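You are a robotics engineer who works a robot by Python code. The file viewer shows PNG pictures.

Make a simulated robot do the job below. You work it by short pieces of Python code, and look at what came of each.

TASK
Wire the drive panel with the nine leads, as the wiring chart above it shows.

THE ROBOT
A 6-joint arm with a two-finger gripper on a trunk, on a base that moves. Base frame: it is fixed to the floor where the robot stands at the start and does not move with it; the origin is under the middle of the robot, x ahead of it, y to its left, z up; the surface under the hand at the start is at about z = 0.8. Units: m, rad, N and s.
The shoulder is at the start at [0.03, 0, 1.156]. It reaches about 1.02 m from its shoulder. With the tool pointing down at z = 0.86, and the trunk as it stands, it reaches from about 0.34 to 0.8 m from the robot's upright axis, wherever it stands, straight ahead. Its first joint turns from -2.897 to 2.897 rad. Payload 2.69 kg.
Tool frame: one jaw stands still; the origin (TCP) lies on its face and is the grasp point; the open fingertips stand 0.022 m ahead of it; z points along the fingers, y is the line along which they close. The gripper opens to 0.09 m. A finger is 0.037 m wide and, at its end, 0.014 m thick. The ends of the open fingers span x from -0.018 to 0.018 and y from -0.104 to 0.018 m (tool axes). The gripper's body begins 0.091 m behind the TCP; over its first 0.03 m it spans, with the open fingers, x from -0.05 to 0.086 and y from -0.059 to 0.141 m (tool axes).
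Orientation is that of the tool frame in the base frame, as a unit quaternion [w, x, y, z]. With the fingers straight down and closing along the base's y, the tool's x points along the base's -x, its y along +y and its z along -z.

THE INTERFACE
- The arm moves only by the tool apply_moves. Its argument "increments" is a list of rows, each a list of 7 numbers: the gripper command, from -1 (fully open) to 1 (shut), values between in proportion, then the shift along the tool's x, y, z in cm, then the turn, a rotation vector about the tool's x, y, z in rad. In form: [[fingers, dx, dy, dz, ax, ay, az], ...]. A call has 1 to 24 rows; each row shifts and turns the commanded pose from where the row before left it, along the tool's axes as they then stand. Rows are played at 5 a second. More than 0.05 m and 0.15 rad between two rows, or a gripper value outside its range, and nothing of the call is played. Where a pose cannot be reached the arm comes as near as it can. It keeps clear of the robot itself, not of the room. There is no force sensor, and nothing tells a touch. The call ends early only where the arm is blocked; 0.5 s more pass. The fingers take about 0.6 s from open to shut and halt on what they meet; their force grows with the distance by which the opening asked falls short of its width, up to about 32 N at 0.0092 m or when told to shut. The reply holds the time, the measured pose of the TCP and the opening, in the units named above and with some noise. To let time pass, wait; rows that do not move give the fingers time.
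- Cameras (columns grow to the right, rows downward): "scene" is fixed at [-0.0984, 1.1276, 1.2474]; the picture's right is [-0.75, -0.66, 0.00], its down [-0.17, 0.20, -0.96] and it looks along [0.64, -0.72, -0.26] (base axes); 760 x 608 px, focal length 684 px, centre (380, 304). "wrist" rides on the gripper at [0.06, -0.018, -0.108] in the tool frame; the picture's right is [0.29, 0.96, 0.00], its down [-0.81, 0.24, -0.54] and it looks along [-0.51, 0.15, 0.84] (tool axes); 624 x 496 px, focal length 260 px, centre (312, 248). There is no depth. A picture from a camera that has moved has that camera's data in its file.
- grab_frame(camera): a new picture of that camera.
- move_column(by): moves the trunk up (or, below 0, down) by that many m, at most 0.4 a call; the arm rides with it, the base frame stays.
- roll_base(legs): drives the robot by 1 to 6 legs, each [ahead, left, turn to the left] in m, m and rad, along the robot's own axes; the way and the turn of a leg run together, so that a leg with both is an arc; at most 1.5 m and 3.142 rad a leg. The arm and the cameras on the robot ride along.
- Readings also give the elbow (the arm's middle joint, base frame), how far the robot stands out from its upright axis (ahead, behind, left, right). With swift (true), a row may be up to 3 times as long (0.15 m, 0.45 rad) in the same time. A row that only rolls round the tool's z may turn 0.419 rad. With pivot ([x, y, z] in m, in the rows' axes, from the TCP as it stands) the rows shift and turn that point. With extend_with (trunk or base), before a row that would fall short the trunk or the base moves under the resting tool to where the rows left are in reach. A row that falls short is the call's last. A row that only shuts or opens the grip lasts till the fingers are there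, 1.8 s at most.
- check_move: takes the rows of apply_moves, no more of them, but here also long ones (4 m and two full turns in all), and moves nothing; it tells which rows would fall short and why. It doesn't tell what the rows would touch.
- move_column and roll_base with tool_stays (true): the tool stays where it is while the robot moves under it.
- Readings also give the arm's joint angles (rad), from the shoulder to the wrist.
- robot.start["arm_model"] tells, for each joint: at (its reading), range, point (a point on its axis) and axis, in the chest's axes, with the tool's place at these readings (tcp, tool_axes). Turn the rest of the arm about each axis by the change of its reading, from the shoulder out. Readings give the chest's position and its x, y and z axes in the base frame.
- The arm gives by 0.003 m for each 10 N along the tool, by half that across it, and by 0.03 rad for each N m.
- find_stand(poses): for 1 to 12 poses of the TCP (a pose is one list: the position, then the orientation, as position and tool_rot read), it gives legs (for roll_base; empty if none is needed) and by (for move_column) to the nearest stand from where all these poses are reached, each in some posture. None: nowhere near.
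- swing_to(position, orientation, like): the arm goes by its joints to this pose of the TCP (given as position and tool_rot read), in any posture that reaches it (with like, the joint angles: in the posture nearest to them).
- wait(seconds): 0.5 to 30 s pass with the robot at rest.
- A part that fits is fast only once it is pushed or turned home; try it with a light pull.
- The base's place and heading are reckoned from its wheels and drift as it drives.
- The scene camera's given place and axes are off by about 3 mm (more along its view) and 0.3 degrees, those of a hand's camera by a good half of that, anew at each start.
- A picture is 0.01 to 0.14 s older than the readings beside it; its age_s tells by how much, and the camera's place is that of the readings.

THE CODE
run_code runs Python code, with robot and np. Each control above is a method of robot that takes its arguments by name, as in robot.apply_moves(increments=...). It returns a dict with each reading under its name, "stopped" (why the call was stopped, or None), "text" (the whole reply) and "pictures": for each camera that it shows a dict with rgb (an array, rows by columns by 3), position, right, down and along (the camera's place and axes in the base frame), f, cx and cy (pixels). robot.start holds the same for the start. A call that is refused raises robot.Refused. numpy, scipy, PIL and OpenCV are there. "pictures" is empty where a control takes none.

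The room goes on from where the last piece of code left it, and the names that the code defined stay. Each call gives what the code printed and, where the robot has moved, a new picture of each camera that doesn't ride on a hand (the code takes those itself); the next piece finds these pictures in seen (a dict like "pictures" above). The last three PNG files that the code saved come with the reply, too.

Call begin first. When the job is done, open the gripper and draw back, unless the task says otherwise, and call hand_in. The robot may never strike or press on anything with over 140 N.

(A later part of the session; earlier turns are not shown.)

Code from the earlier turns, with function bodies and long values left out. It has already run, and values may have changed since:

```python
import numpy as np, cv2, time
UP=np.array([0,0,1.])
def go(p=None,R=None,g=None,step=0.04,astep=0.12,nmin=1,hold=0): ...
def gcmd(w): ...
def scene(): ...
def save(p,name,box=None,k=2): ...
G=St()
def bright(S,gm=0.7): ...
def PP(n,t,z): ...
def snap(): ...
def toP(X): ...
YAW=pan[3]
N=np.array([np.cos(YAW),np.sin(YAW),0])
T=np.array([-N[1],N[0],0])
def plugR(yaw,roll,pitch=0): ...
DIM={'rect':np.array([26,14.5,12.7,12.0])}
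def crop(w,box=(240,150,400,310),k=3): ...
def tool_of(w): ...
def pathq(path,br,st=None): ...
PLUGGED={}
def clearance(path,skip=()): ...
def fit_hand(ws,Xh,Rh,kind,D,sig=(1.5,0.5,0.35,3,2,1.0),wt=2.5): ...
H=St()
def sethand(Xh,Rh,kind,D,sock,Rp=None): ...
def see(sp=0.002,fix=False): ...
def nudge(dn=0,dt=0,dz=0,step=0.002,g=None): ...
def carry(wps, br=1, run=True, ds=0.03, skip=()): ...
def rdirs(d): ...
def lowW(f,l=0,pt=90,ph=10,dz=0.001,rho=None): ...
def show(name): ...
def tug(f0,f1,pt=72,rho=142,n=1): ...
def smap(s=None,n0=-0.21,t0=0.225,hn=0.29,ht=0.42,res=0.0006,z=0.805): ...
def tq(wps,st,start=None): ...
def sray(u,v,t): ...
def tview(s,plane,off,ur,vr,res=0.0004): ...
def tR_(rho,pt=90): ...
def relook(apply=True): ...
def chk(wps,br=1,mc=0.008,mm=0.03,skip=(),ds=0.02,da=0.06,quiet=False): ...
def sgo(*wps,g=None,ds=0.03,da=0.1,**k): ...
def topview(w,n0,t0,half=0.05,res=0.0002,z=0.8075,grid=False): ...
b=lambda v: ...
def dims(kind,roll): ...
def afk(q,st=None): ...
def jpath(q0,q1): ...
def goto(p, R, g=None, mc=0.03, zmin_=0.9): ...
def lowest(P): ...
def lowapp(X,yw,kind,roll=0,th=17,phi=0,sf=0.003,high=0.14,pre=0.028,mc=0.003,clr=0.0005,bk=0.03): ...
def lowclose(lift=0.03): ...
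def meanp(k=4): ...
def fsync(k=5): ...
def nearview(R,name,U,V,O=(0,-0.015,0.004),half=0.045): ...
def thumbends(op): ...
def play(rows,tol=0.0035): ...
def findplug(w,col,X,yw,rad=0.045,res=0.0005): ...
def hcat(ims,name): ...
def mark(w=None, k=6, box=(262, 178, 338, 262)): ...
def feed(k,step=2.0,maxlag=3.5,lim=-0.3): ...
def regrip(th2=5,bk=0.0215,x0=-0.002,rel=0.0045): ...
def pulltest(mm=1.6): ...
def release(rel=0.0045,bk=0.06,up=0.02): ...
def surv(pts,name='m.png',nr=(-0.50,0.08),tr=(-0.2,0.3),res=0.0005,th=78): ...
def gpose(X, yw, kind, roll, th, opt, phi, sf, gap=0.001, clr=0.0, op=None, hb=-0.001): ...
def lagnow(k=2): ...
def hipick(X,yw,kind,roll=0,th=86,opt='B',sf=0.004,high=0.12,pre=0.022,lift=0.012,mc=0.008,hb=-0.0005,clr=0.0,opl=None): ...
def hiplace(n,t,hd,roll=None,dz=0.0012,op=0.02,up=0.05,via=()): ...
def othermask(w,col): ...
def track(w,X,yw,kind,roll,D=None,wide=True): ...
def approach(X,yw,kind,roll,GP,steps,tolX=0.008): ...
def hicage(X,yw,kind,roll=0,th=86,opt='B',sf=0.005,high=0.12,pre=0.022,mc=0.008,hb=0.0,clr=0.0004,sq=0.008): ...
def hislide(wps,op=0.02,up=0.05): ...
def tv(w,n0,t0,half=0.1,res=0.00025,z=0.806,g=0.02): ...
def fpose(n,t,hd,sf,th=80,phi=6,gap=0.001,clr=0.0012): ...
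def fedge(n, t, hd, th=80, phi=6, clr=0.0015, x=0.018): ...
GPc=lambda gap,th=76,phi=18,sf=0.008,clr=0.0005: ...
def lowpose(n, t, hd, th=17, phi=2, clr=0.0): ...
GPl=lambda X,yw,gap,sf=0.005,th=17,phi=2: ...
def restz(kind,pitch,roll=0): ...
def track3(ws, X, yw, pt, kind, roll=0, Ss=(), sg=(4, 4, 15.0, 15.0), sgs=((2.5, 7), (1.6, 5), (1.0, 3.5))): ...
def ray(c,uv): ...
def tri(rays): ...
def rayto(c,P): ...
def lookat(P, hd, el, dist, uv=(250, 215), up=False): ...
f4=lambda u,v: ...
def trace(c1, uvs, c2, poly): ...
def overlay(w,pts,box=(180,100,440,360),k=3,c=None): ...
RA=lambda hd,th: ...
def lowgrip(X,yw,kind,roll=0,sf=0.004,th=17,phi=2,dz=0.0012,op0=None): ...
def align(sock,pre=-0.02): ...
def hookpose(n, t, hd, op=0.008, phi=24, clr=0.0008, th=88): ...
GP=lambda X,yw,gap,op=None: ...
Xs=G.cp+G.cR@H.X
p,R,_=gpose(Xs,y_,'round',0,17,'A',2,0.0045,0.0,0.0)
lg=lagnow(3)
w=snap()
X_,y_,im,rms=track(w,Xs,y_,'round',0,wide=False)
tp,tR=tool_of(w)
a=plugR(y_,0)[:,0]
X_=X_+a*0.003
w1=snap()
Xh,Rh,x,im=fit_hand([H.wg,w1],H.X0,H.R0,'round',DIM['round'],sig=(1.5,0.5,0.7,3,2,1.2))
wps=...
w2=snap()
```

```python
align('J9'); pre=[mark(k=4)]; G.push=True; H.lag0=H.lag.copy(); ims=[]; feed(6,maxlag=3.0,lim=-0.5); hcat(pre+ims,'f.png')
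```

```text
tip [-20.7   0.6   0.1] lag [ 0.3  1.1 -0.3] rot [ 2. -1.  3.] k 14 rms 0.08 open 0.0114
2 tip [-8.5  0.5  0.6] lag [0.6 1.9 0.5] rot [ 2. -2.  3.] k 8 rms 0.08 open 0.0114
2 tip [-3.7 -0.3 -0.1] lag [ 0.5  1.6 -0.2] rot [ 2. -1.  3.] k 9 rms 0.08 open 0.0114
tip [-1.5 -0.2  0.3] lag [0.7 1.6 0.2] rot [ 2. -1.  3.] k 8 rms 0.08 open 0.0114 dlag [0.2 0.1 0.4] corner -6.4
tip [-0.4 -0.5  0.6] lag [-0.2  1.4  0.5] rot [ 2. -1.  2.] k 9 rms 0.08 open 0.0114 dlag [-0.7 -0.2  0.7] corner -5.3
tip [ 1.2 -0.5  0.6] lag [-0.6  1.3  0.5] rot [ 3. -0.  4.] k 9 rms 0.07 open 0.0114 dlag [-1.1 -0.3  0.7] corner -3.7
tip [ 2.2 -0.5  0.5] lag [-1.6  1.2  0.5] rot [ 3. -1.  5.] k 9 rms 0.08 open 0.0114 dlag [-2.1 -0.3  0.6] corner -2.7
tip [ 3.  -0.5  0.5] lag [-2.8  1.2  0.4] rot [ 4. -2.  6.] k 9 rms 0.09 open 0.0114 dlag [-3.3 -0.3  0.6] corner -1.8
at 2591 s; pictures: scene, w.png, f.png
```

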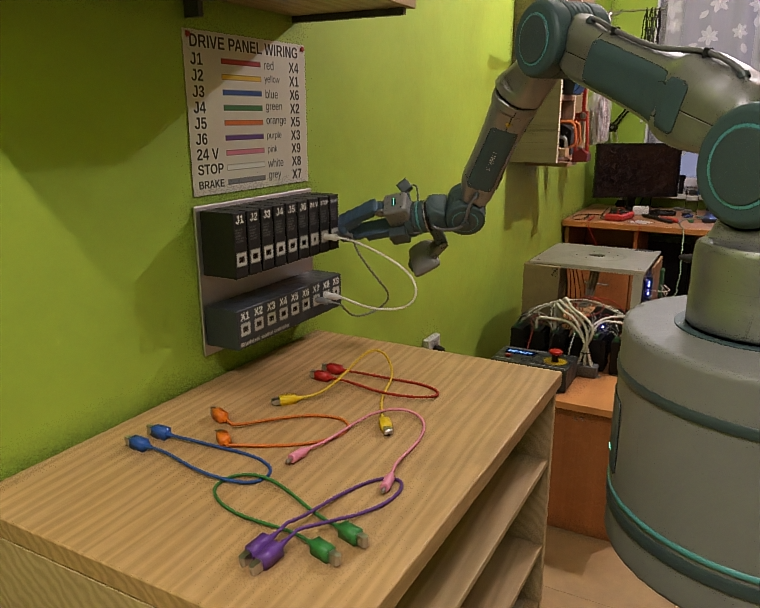

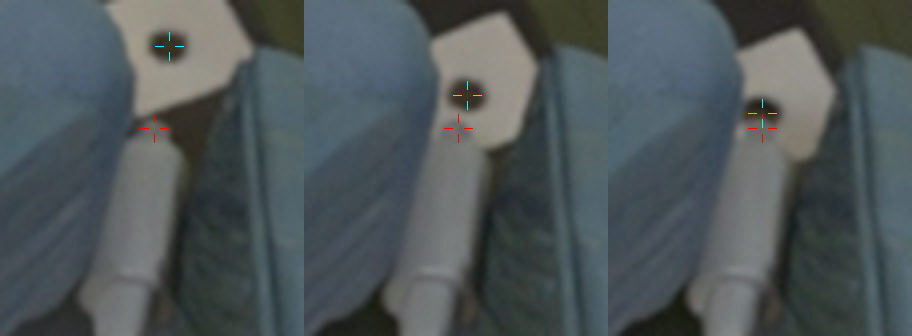

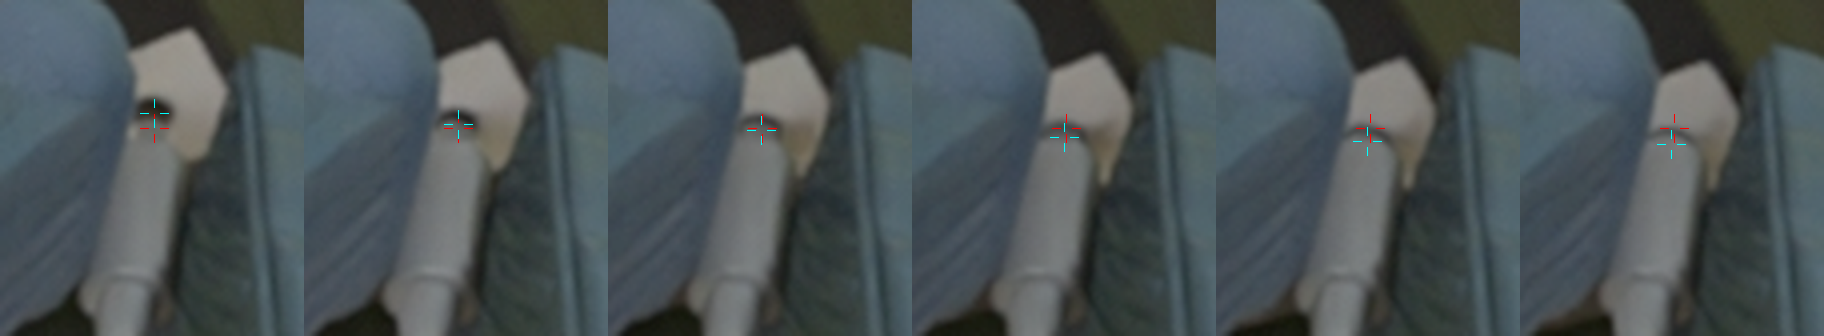

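```python
ims=[]; feed(6,1.3,maxlag=6.5,lim=2.5); hcat(ims,'w.png')
```

```text
tip [ 3.6 -0.5  0.5] lag [-3.5  1.2  0.4] rot [ 4. -2.  6.] k 9 rms 0.08 open 0.0114 dlag [-4.  -0.3  0.6] corner -1.2
tip [ 4.5 -0.6  0.5] lag [-3.9  1.1  0.4] rot [ 4. -1.  9.] k 9 rms 0.07 open 0.0114 dlag [-4.4 -0.5  0.6] corner -0.3
tip [ 7.  -0.5  0.5] lag [-2.7  1.3  0.5] rot [4. 0. 7.] k 9 rms 0.08 open 0.0114 dlag [-3.2 -0.3  0.7] corner 2.2
tip [ 8.  -0.5  0.5] lag [-3.   1.3  0.5] rot [4. 1. 6.] k 9 rms 0.06 open 0.0114 dlag [-3.5 -0.3  0.7] corner 3.2
at 2593 s; pictures: scene, w.png
```

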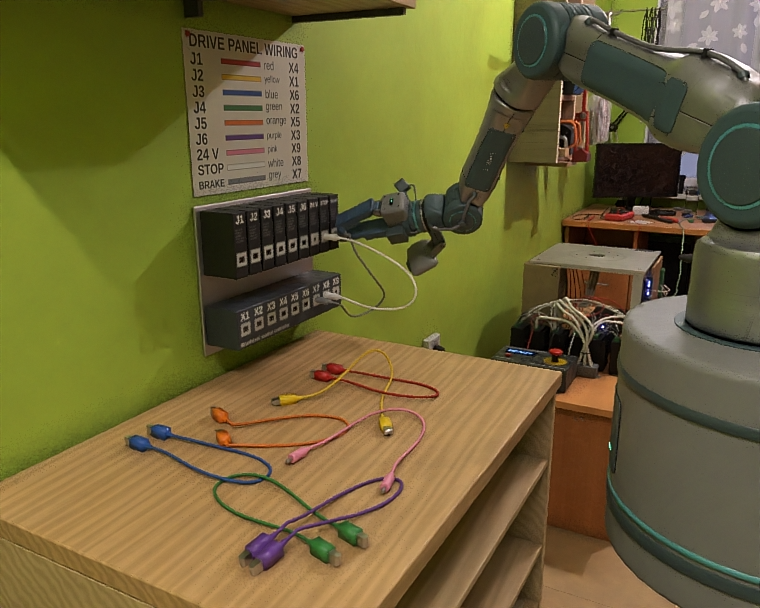

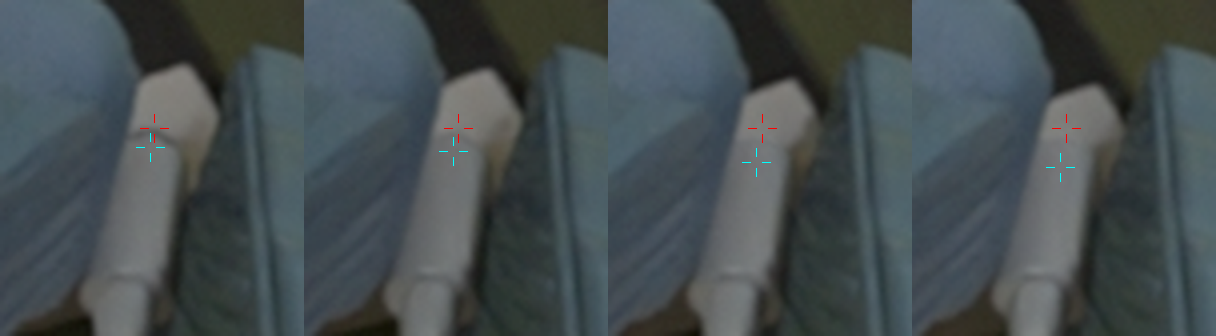

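```python
ims=[]; feed(4,1.3,maxlag=6.8,lim=6); hcat(ims,'w.png')
```

```text
tip [ 8.  -0.5  0.5] lag [-4.3  1.3  0.5] rot [ 3. -1.  7.] k 9 rms 0.07 open 0.0114 dlag [-4.7 -0.3  0.7] corner 3.2
tip [ 8.  -0.5  0.6] lag [-5.6  1.2  0.5] rot [ 4. -2.  7.] k 9 rms 0.07 open 0.0114 dlag [-6.1 -0.3  0.6] corner 3.2
tip [ 8.  -0.5  0.6] lag [-6.9  1.2  0.4] rot [ 4. -2.  7.] k 9 rms 0.07 open 0.0114 dlag [-7.4 -0.4  0.6] corner 3.2
at 2594 s; pictures: scene, w.png
```

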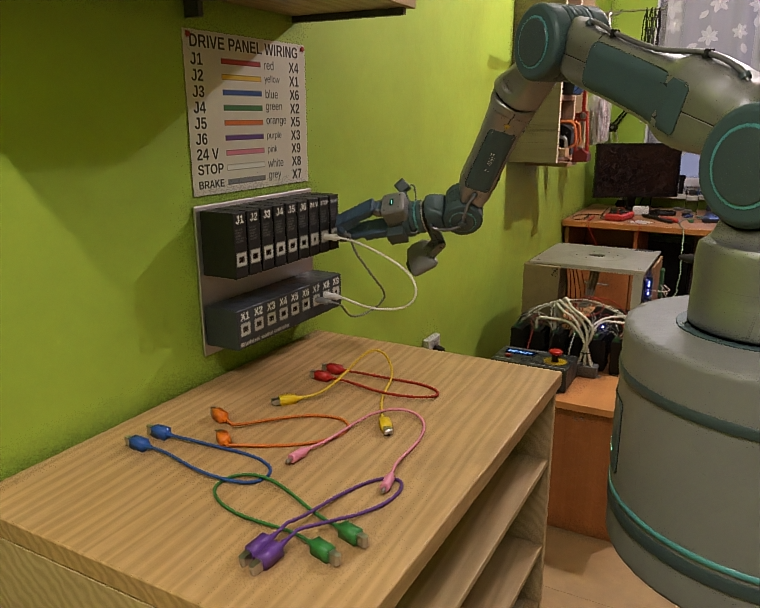

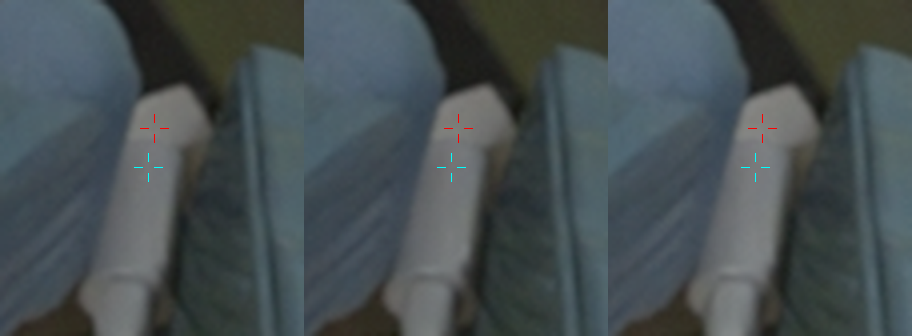

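```python
nudge(-5.5); print(see()); regrip(th2=8,x0=-0.005); ims=[crop(bright(H.wrel),(265,185,345,275),4),mark(k=4)]
H.lag0=H.lag.copy(); feed(7,1.5,maxlag=7.0,lim=3); hcat(ims[:2]+ims[-3:],'w.png')
```

```text
tip [ 8.  -0.5  0.6] lag [-1.4  1.2  0.4] rot [ 4. -4.  6.] k 10 rms 0.08 open 0.0114
before closing tip [ 7.2 -1.2  0.7] lag [-0.3  1.2  0.3] rot [2. 4. 2.] k 10 rms 0.10 open 0.0172
closed 0.012 0.0116 tip [ 7.9 -1.3  0.9] lag [0.4 1.1 0.6] rot [ 4.  7. -0.] k 10 rms 0.11 open 0.0116 corner -2.3
tip [ 7.9 -1.3  0.9] lag [-1.1  1.   0.7] rot [4. 7. 2.] k 10 rms 0.11 open 0.0116 dlag [-1.5 -0.1  0. ] corner -2.3
tip [ 7.9 -1.3  0.9] lag [-2.6  0.9  0.7] rot [5. 8. 4.] k 10 rms 0.11 open 0.0116 dlag [-3.  -0.2  0. ] corner -2.3
tip [ 8.3 -1.3  0.9] lag [-3.7  0.8  0.6] rot [5. 7. 6.] k 10 rms 0.12 open 0.0116 dlag [-4.1 -0.2 -0. ] corner -1.8
tip [ 8.2 -1.3  0.9] lag [-5.2  0.8  0.6] rot [5. 6. 6.] k 10 rms 0.11 open 0.0116 dlag [-5.6 -0.3 -0.1] corner -1.9
tip [ 8.3 -1.3  0.9] lag [-6.6  0.8  0.6] rot [7. 7. 8.] k 10 rms 0.11 open 0.0116 dlag [-7.  -0.3 -0. ] corner -1.8
tip [ 8.4 -1.3  1. ] lag [-8.   0.7  0.6] rot [ 5.  5. 10.] k 10 rms 0.10 open 0.0112 dlag [-8.4 -0.4 -0.1] corner -1.7
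at 2605 s; pictures: scene, w.png
```

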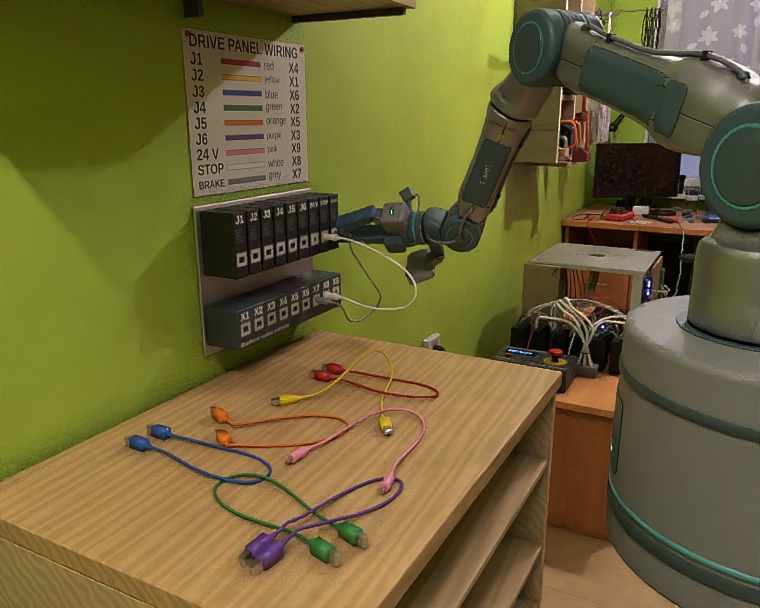

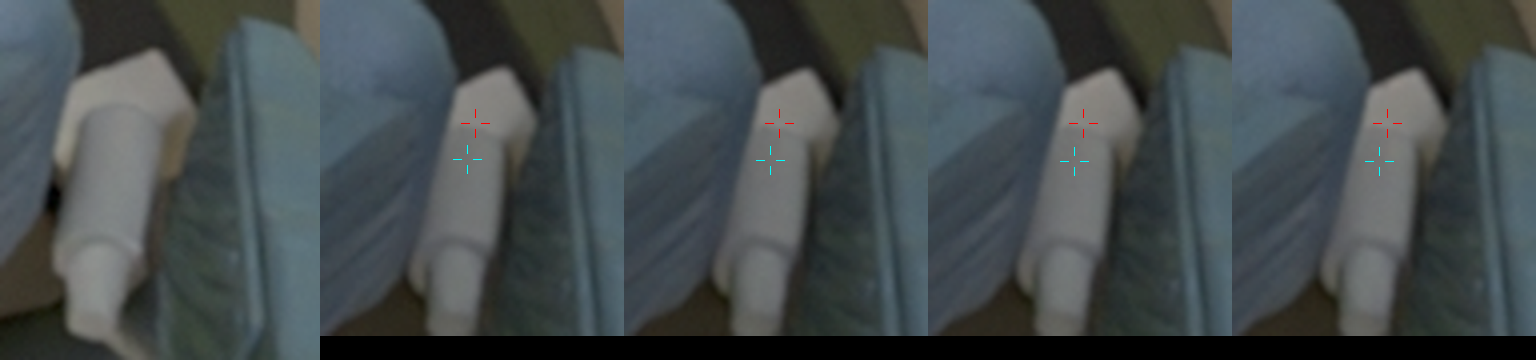

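```python
s=pulltest(); print(s)
if s<1.0:
    release(); go(G.cp-N*0.08+UP*0.04-T*0.02,step=0.015); go(G.cp-N*0.08+UP*0.03,step=0.02); w=snap(); hcat([crop(bright(H.wend),(230,160,390,320),4),crop(bright(w),(150,100,470,420),2)],'w.png')
save(scene(),'s.png',(280,200,560,430),5); print(PLUGGED)
```

```text
home 8.4, unloaded 8.3, pulled 8.3 dlag [ 1.5 -0.2  0. ]
again home 8.3
0.07589564108438296
{'X8': 'white', 'J8': 'white', 'X7': 'grey', 'J9': 'grey'}
at 2616 s; pictures: scene, w.png, s.png
```

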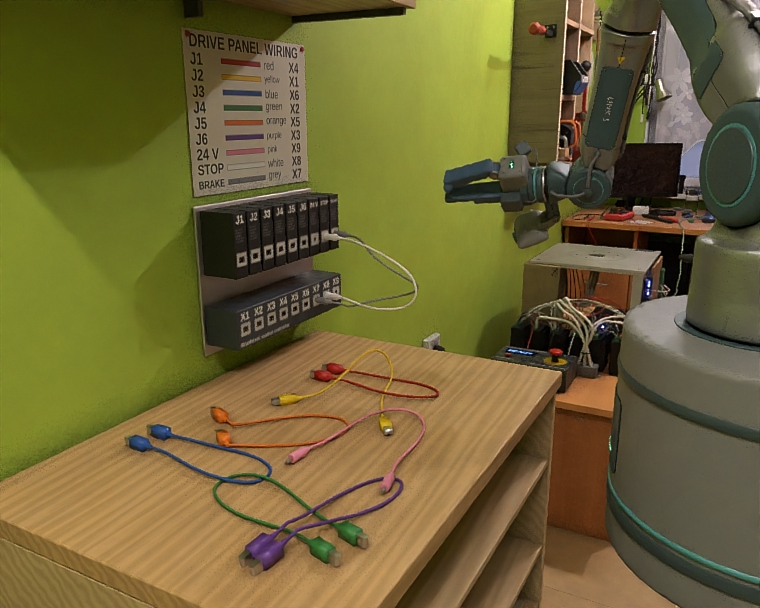

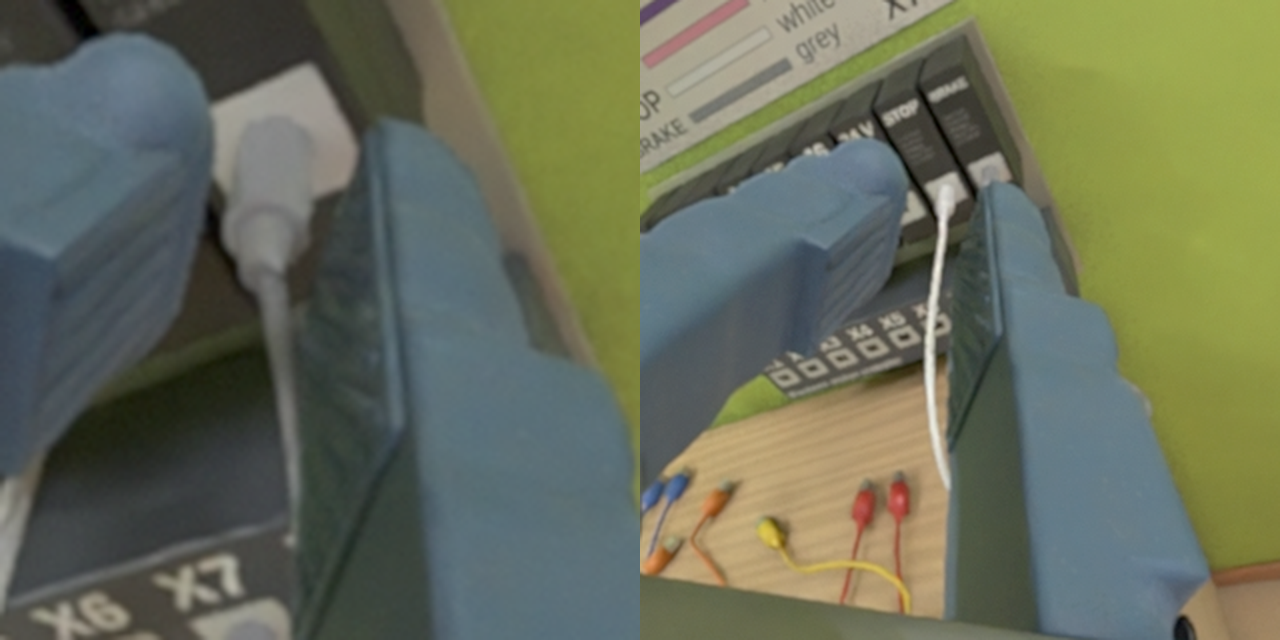

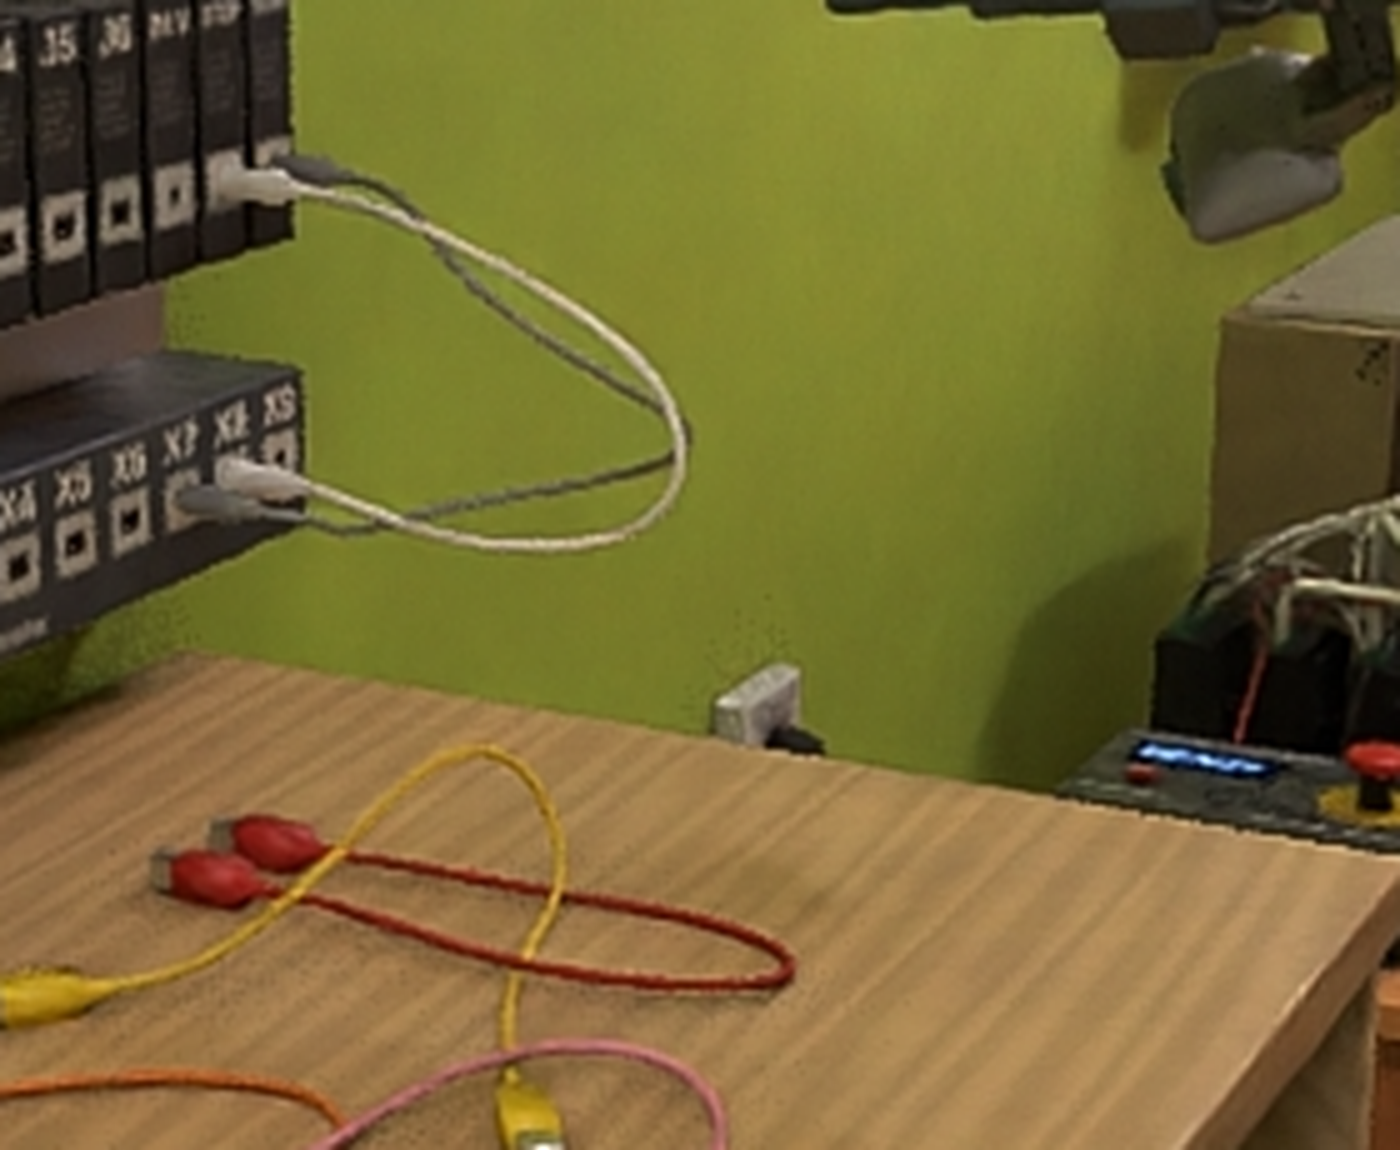

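```python
go(G.cp-N*0.04); fsync()
ws=surv([(-0.34,0.08,1.0),(-0.36,0.28,0.98),(-0.36,0.48,0.98),(-0.17,0.45,0.98),(-0.17,0.25,0.98)],nr=(-0.50,0.06),tr=(-0.05,0.63),res=0.0004,th=84)
```

```text
resync [0.1 0.7 2.8] [-0.4 -8.4  1.3]
at 2635 s; pictures: scene, m.png
```

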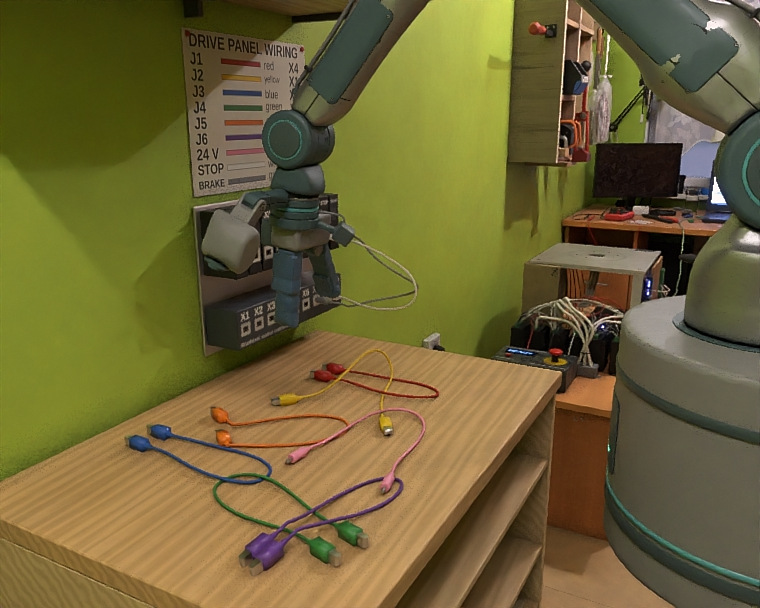

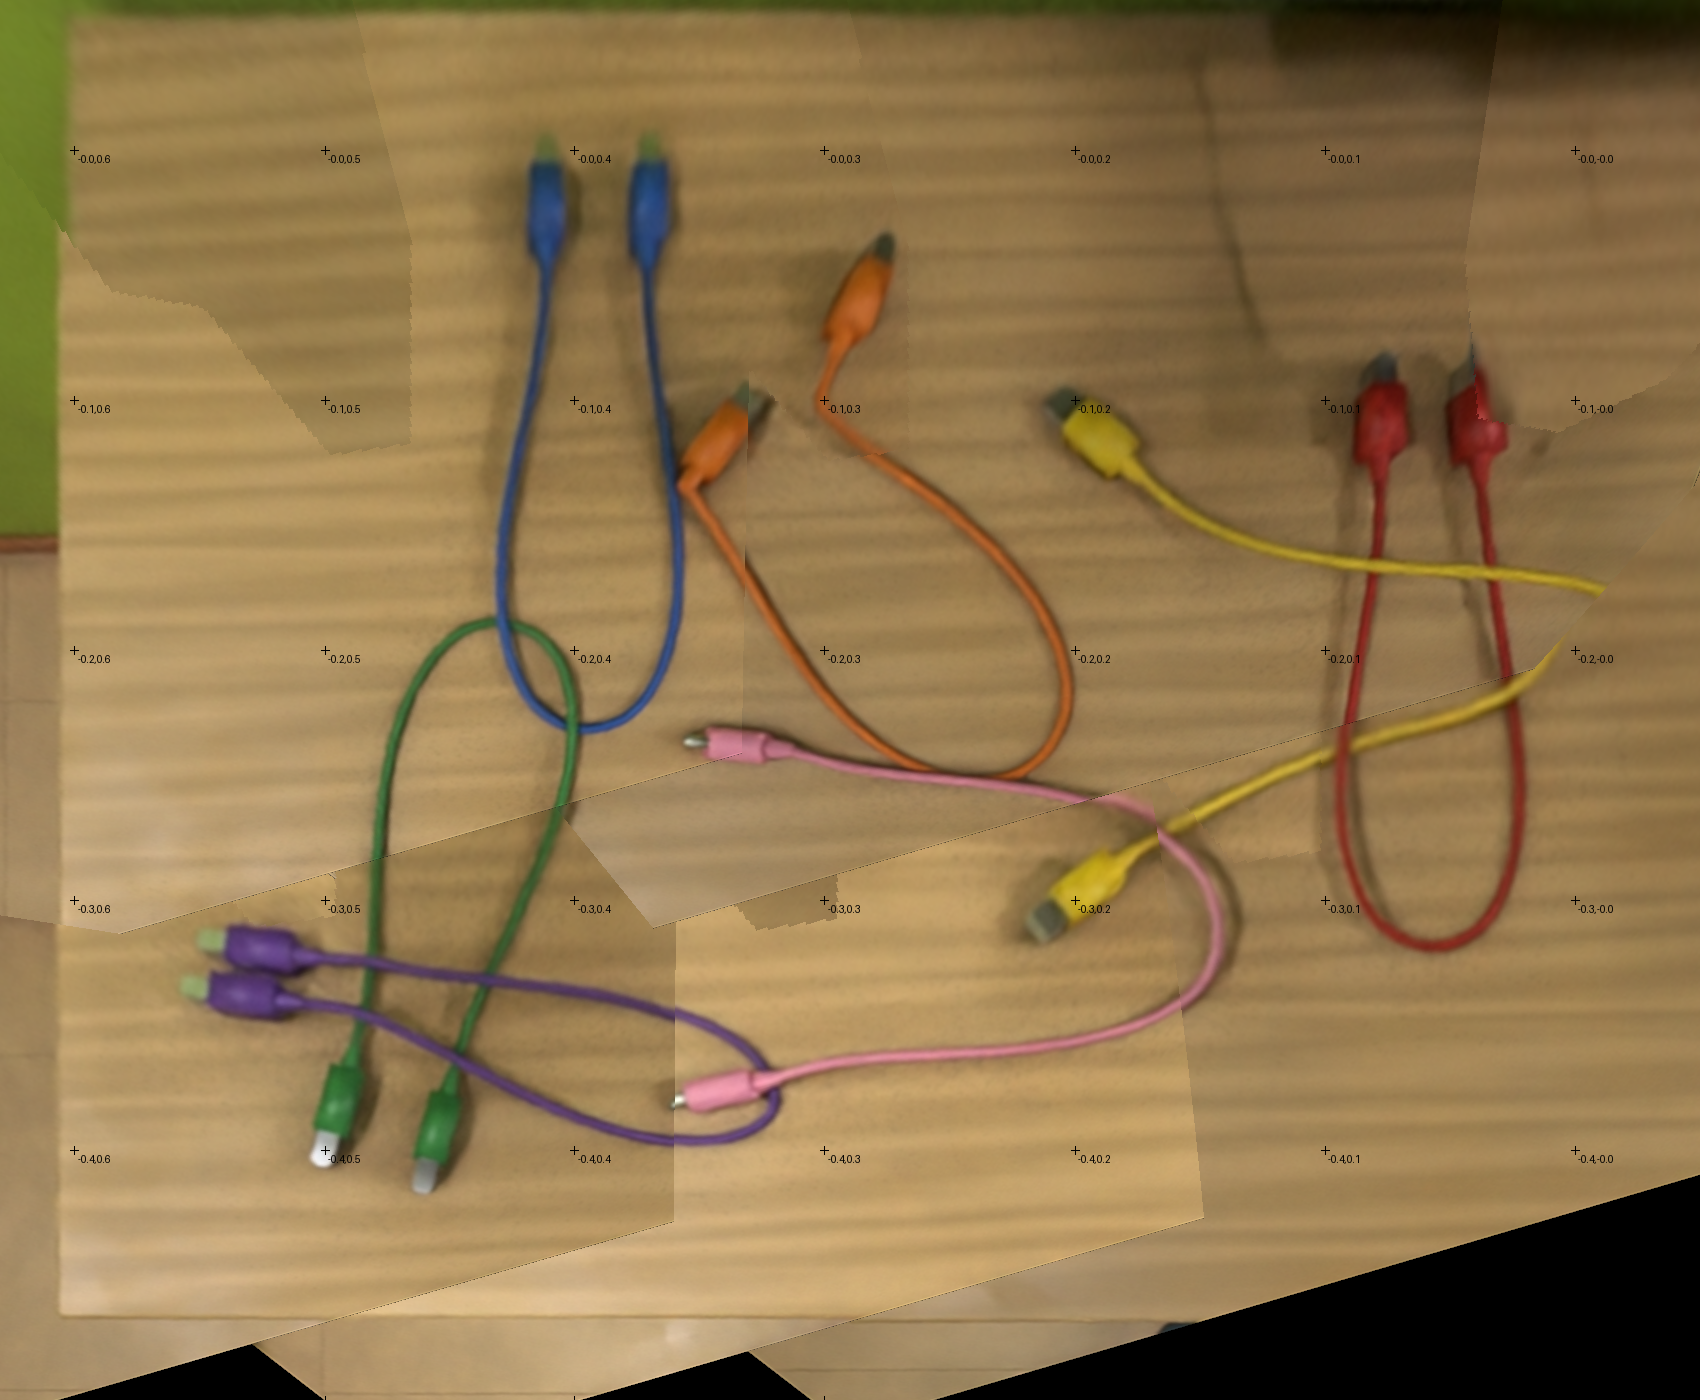

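```python
def lowhover(X,yw,kind,roll=0,th=17,phi=2,sf=0.004,high=0.13,pre=0.028,steps=(0.05,0.02,0.008),mc=-0.002,bk=0.0):
    Wd,Hh=dims(kind,roll); GP=lambda X,yw,gap:gpose(X,yw,kind,roll,th,'A',phi,sf,gap,0.0)[:2]
    pg,Rg=GP(X,yw,0.004); cl=clearance([(pg,Rg)],('finger','thumb')); m=pathq([(pg+UP*high-N*bk,Rg),(pg,Rg)],1)[0]; print('margin %.2f'%m,cl)
    if cl[0]<mc or m<0.03: raise RuntimeError('not safe')
    if high: goto(pg+UP*high-N*bk,Rg,g=gcmd(pre+0.004))
    ims=[];Xs=[];ys=[]
    for i,dz in enumerate(steps):
        pg,Rg=GP(X,yw,0.004 if dz>0.01 else 0.003); go(pg+UP*dz,Rg,g=gcmd(pre if dz>0.01 else Wd+0.01),step=0.02 if dz>0.03 else 0.008,hold=1); w=snap()
        Xn,yn,im,rms=track(w,X,yw,kind,roll,wide=i==0); ims.append(im); print(dz,toP(Xn),round(np.degrees(yn-YAW),1),round(rms,2))
        big=np.linalg.norm(Xn-X)>(0.012 if i==0 else 0.005); X,yw=Xn,yn; Xs.append(X); ys.append(yw)
        if big: print('large change'); break
    hcat(ims,'f.png'); hcat([crop(bright(w),(180,100,440,360),2.6),tv(w,toP(X)[0],toP(X)[1],0.06,0.00018)],'w.png')
    return np.mean(Xs[-2:],0),np.mean(ys[-2:])
H.col='pink'; X_,y_=lowhover(PP(-0.237,0.347,0.8075),YAW+np.radians(84),'round')
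```

```text
margin 0.70 (0.0007, 'block/table')
0.05 [-0.2373  0.3462  0.8075] 84.8 0.23
0.02 [-0.2375  0.3467  0.8075] 84.9 0.22
0.008 [-0.2366  0.3472  0.8075] 85.3 0.2
at 2643 s; pictures: scene, f.png, w.png
```

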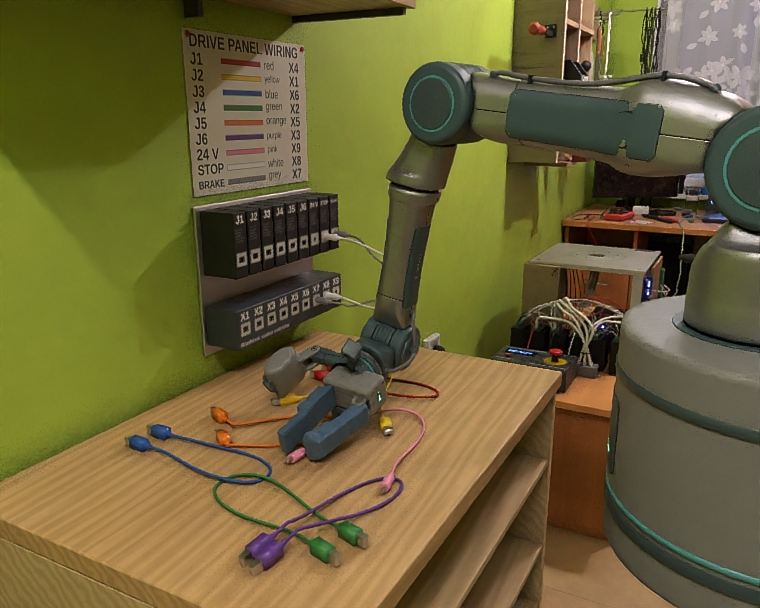

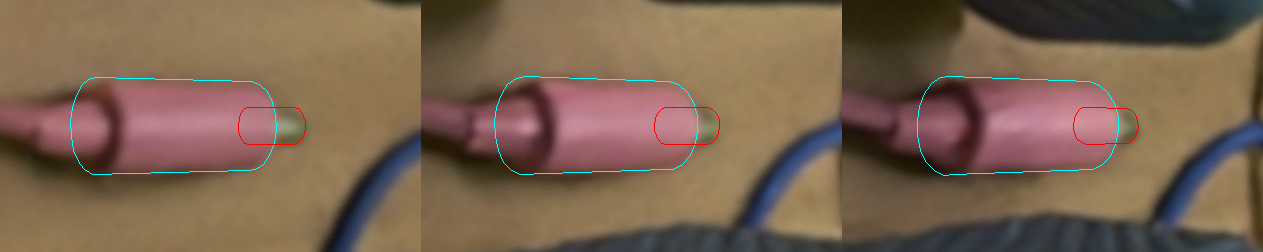

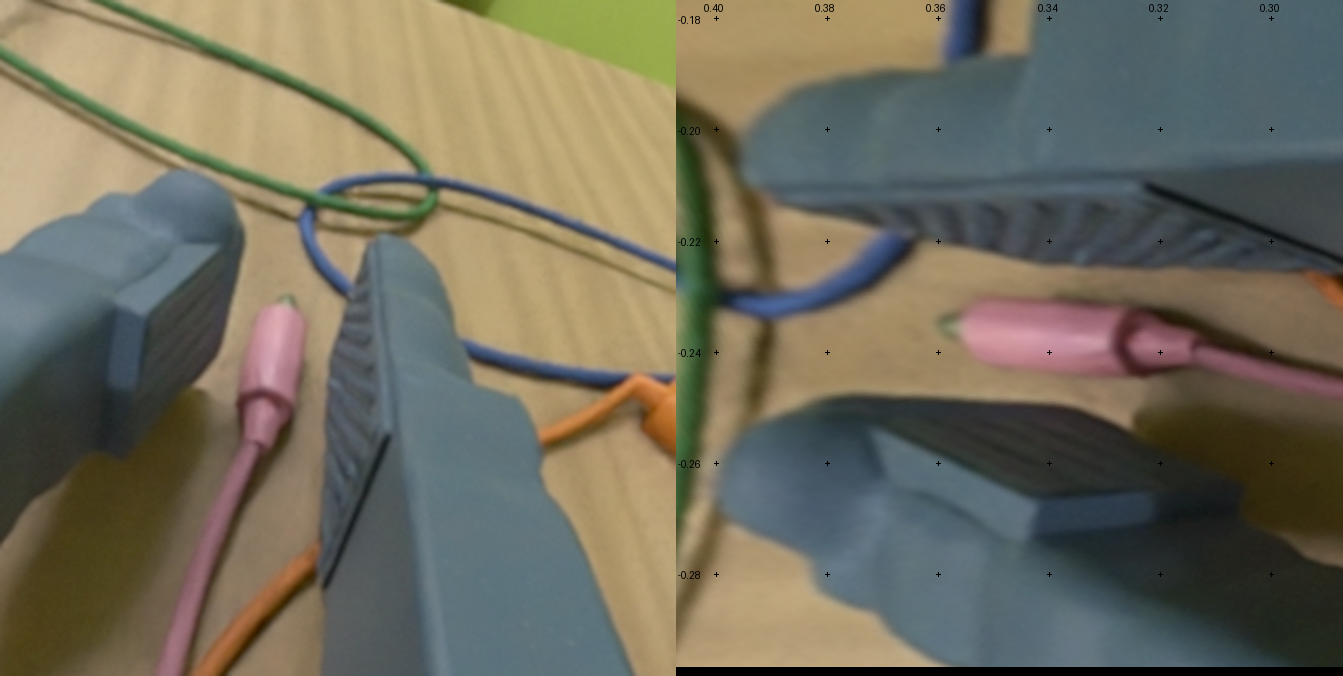

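```python
lowgrip(X_,y_,'round',sf=0.0045,dz=0.0015)
```

```text
lag [ 1.8 -0.1  0.3] at [ 0.8 -0.9  0.2]
[0.0144, 0.0118, 0.0116]
at 2650 s; pictures: scene, w.png
```

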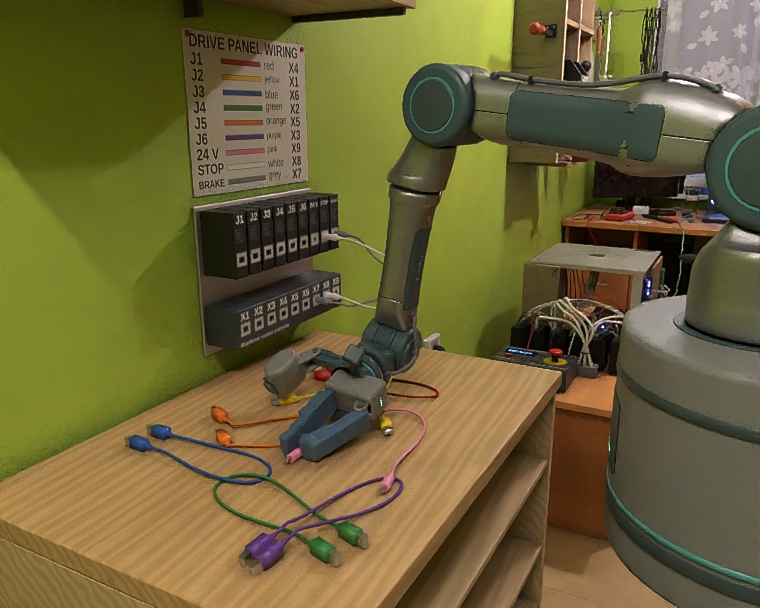

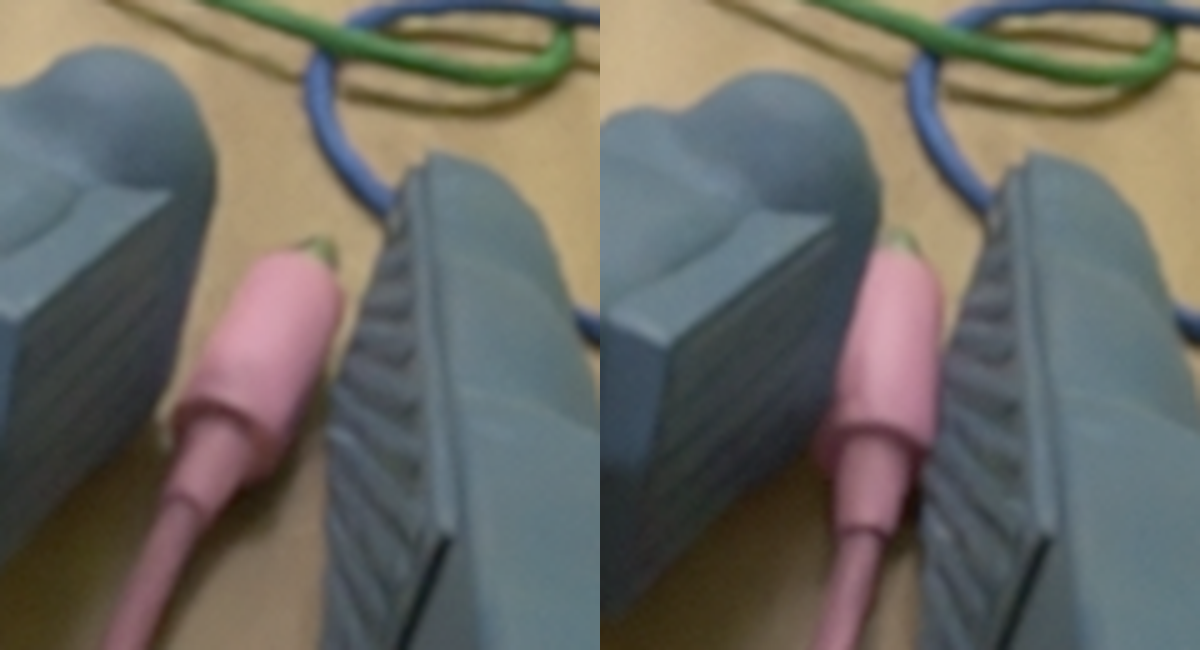

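```python
go(G.cp+UP*0.025,step=0.005); print(G.open); w1=snap()
Xh,Rh,x,im=fit_hand([H.wg,w1],H.X0,H.R0,'round',DIM['round'],sig=(2,0.5,0.7,3,2,1.2)); print(x.round(1),(Xh*1000).round(1),Rh[:,0]); H.X,H.R=Xh,Rh
wps=[(-0.26,0.32,0.93,85,0,0),(-0.33,0.22,1.08,85,0,-10),(-0.38,0.05,1.10,80,0,-10),(-0.38,-0.12,1.06,60,0,-10),(-0.37,-0.28,1.0,35,0,0)]
carry(wps,run=False,skip=('finger','thumb')); ims=[]; ss=[]
for wp in wps: carry([wp],skip=('finger','thumb'),ds=0.015); print(G.open); ims.append(crop(bright(snap()),(240,160,360,300),3)); ss.append(crop(scene(),(280,200,600,520),1.25))
hcat(ims,'w.png'); hcat(im,'f.png'); hcat(ss,'s.png')
```

```text
0.0116
[-0.8  0.3  0.3  0.  -3.4 -0.4] [-5.3 -6.5 24.9] [ 0.3032 -0.0341  0.9523]
margin 0.44 (0.0239, 'block/table')
margin 0.65 (0.0239, 'block/table')
0.0116
margin 0.44 (0.1263, 'block/table')
0.0116
margin 0.44 (0.1842, 'block/shelf')
0.0116
margin 0.53 (0.1865, 'block/shelf')
0.0116
margin 0.52 (0.2531, 'body/table')
0.0116
at 2668 s; pictures: scene, w.png, f.png, s.png
```

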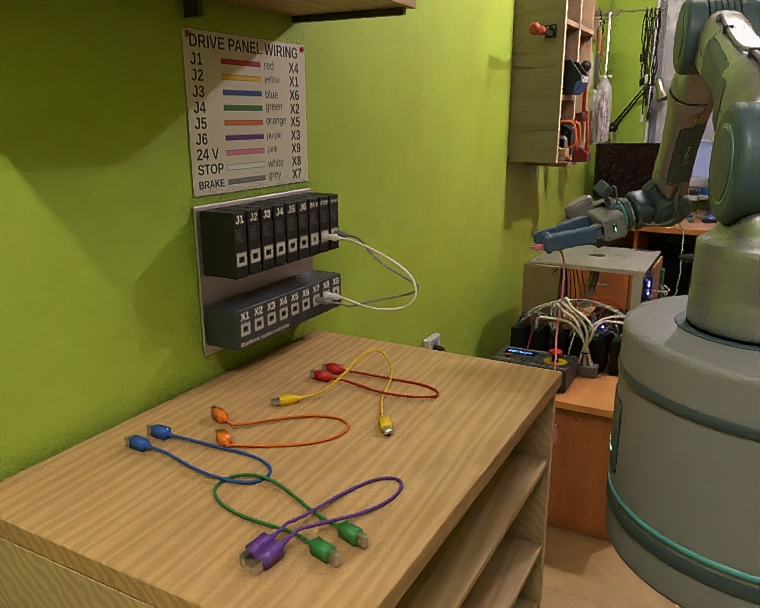

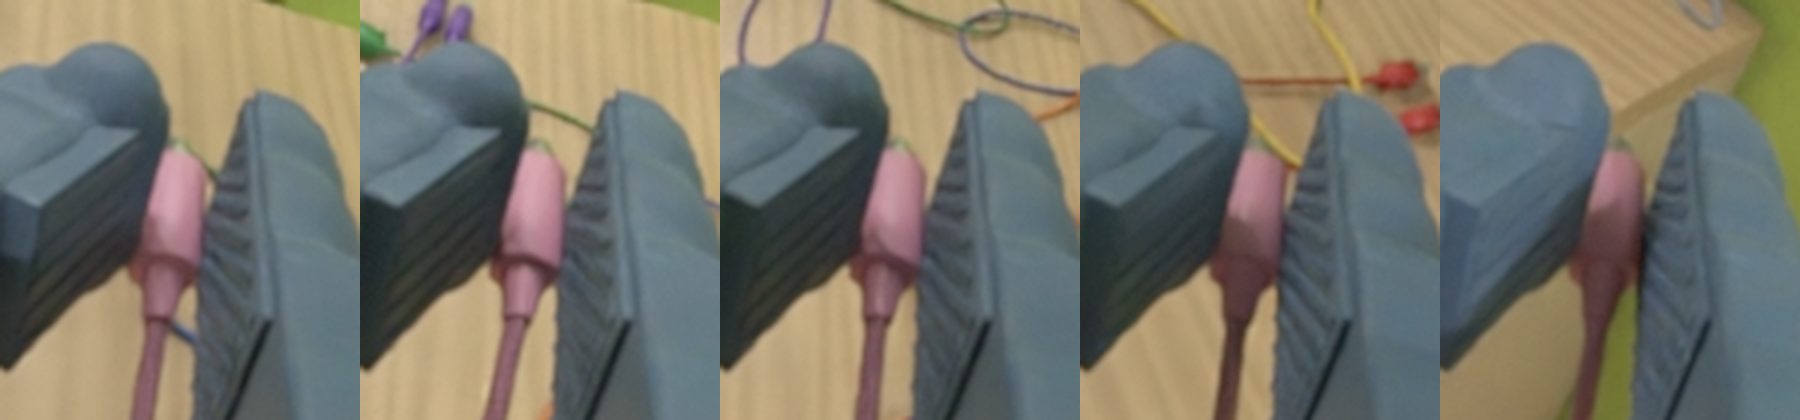

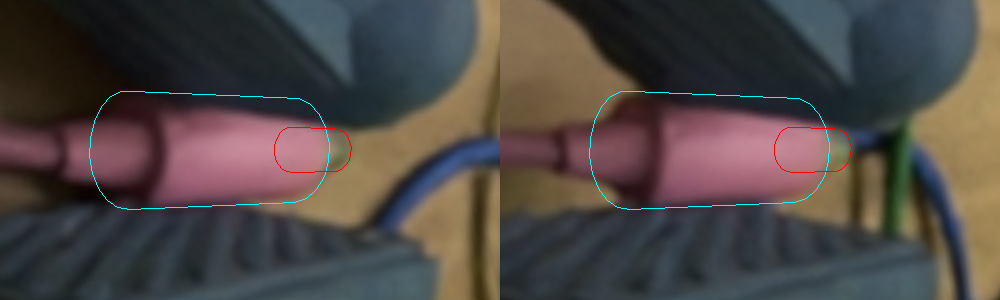

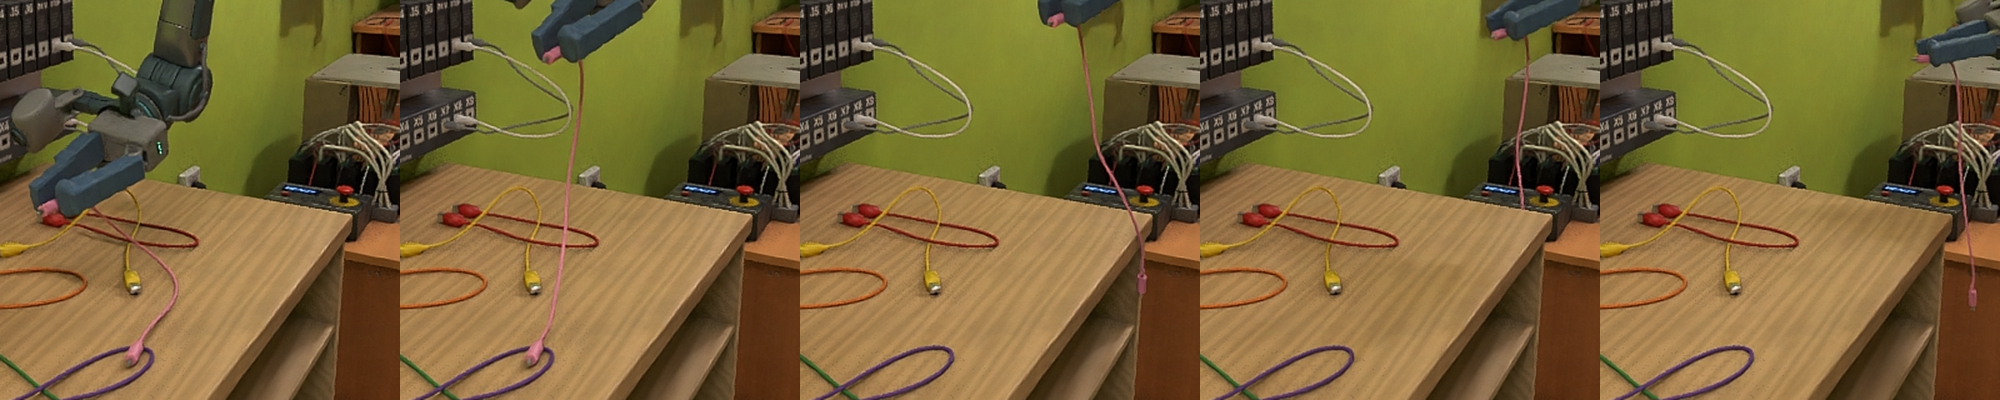

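```python
carry([(-0.33,-0.27,0.99,10,20,0),(-0.27,-0.22,0.95,0,45,0)],skip=('finger','thumb'),ds=0.015); w1=snap(); S1=scene(); print(G.open)
carry([(-0.27,-0.28,0.88,0,45,0)],skip=('finger','thumb'),ds=0.015); w2=snap()
hcat([crop(bright(w_),(100,20,500,380),2.4) for w_ in (w1,w2)],'w.png'); save(S1,'s.png',(300,200,460,340),7)
```

```text
margin 0.52 (0.154, 'block/table')
0.0116
margin 0.76 (0.154, 'block/table')
at 2679 s; pictures: scene, w.png, s.png
```

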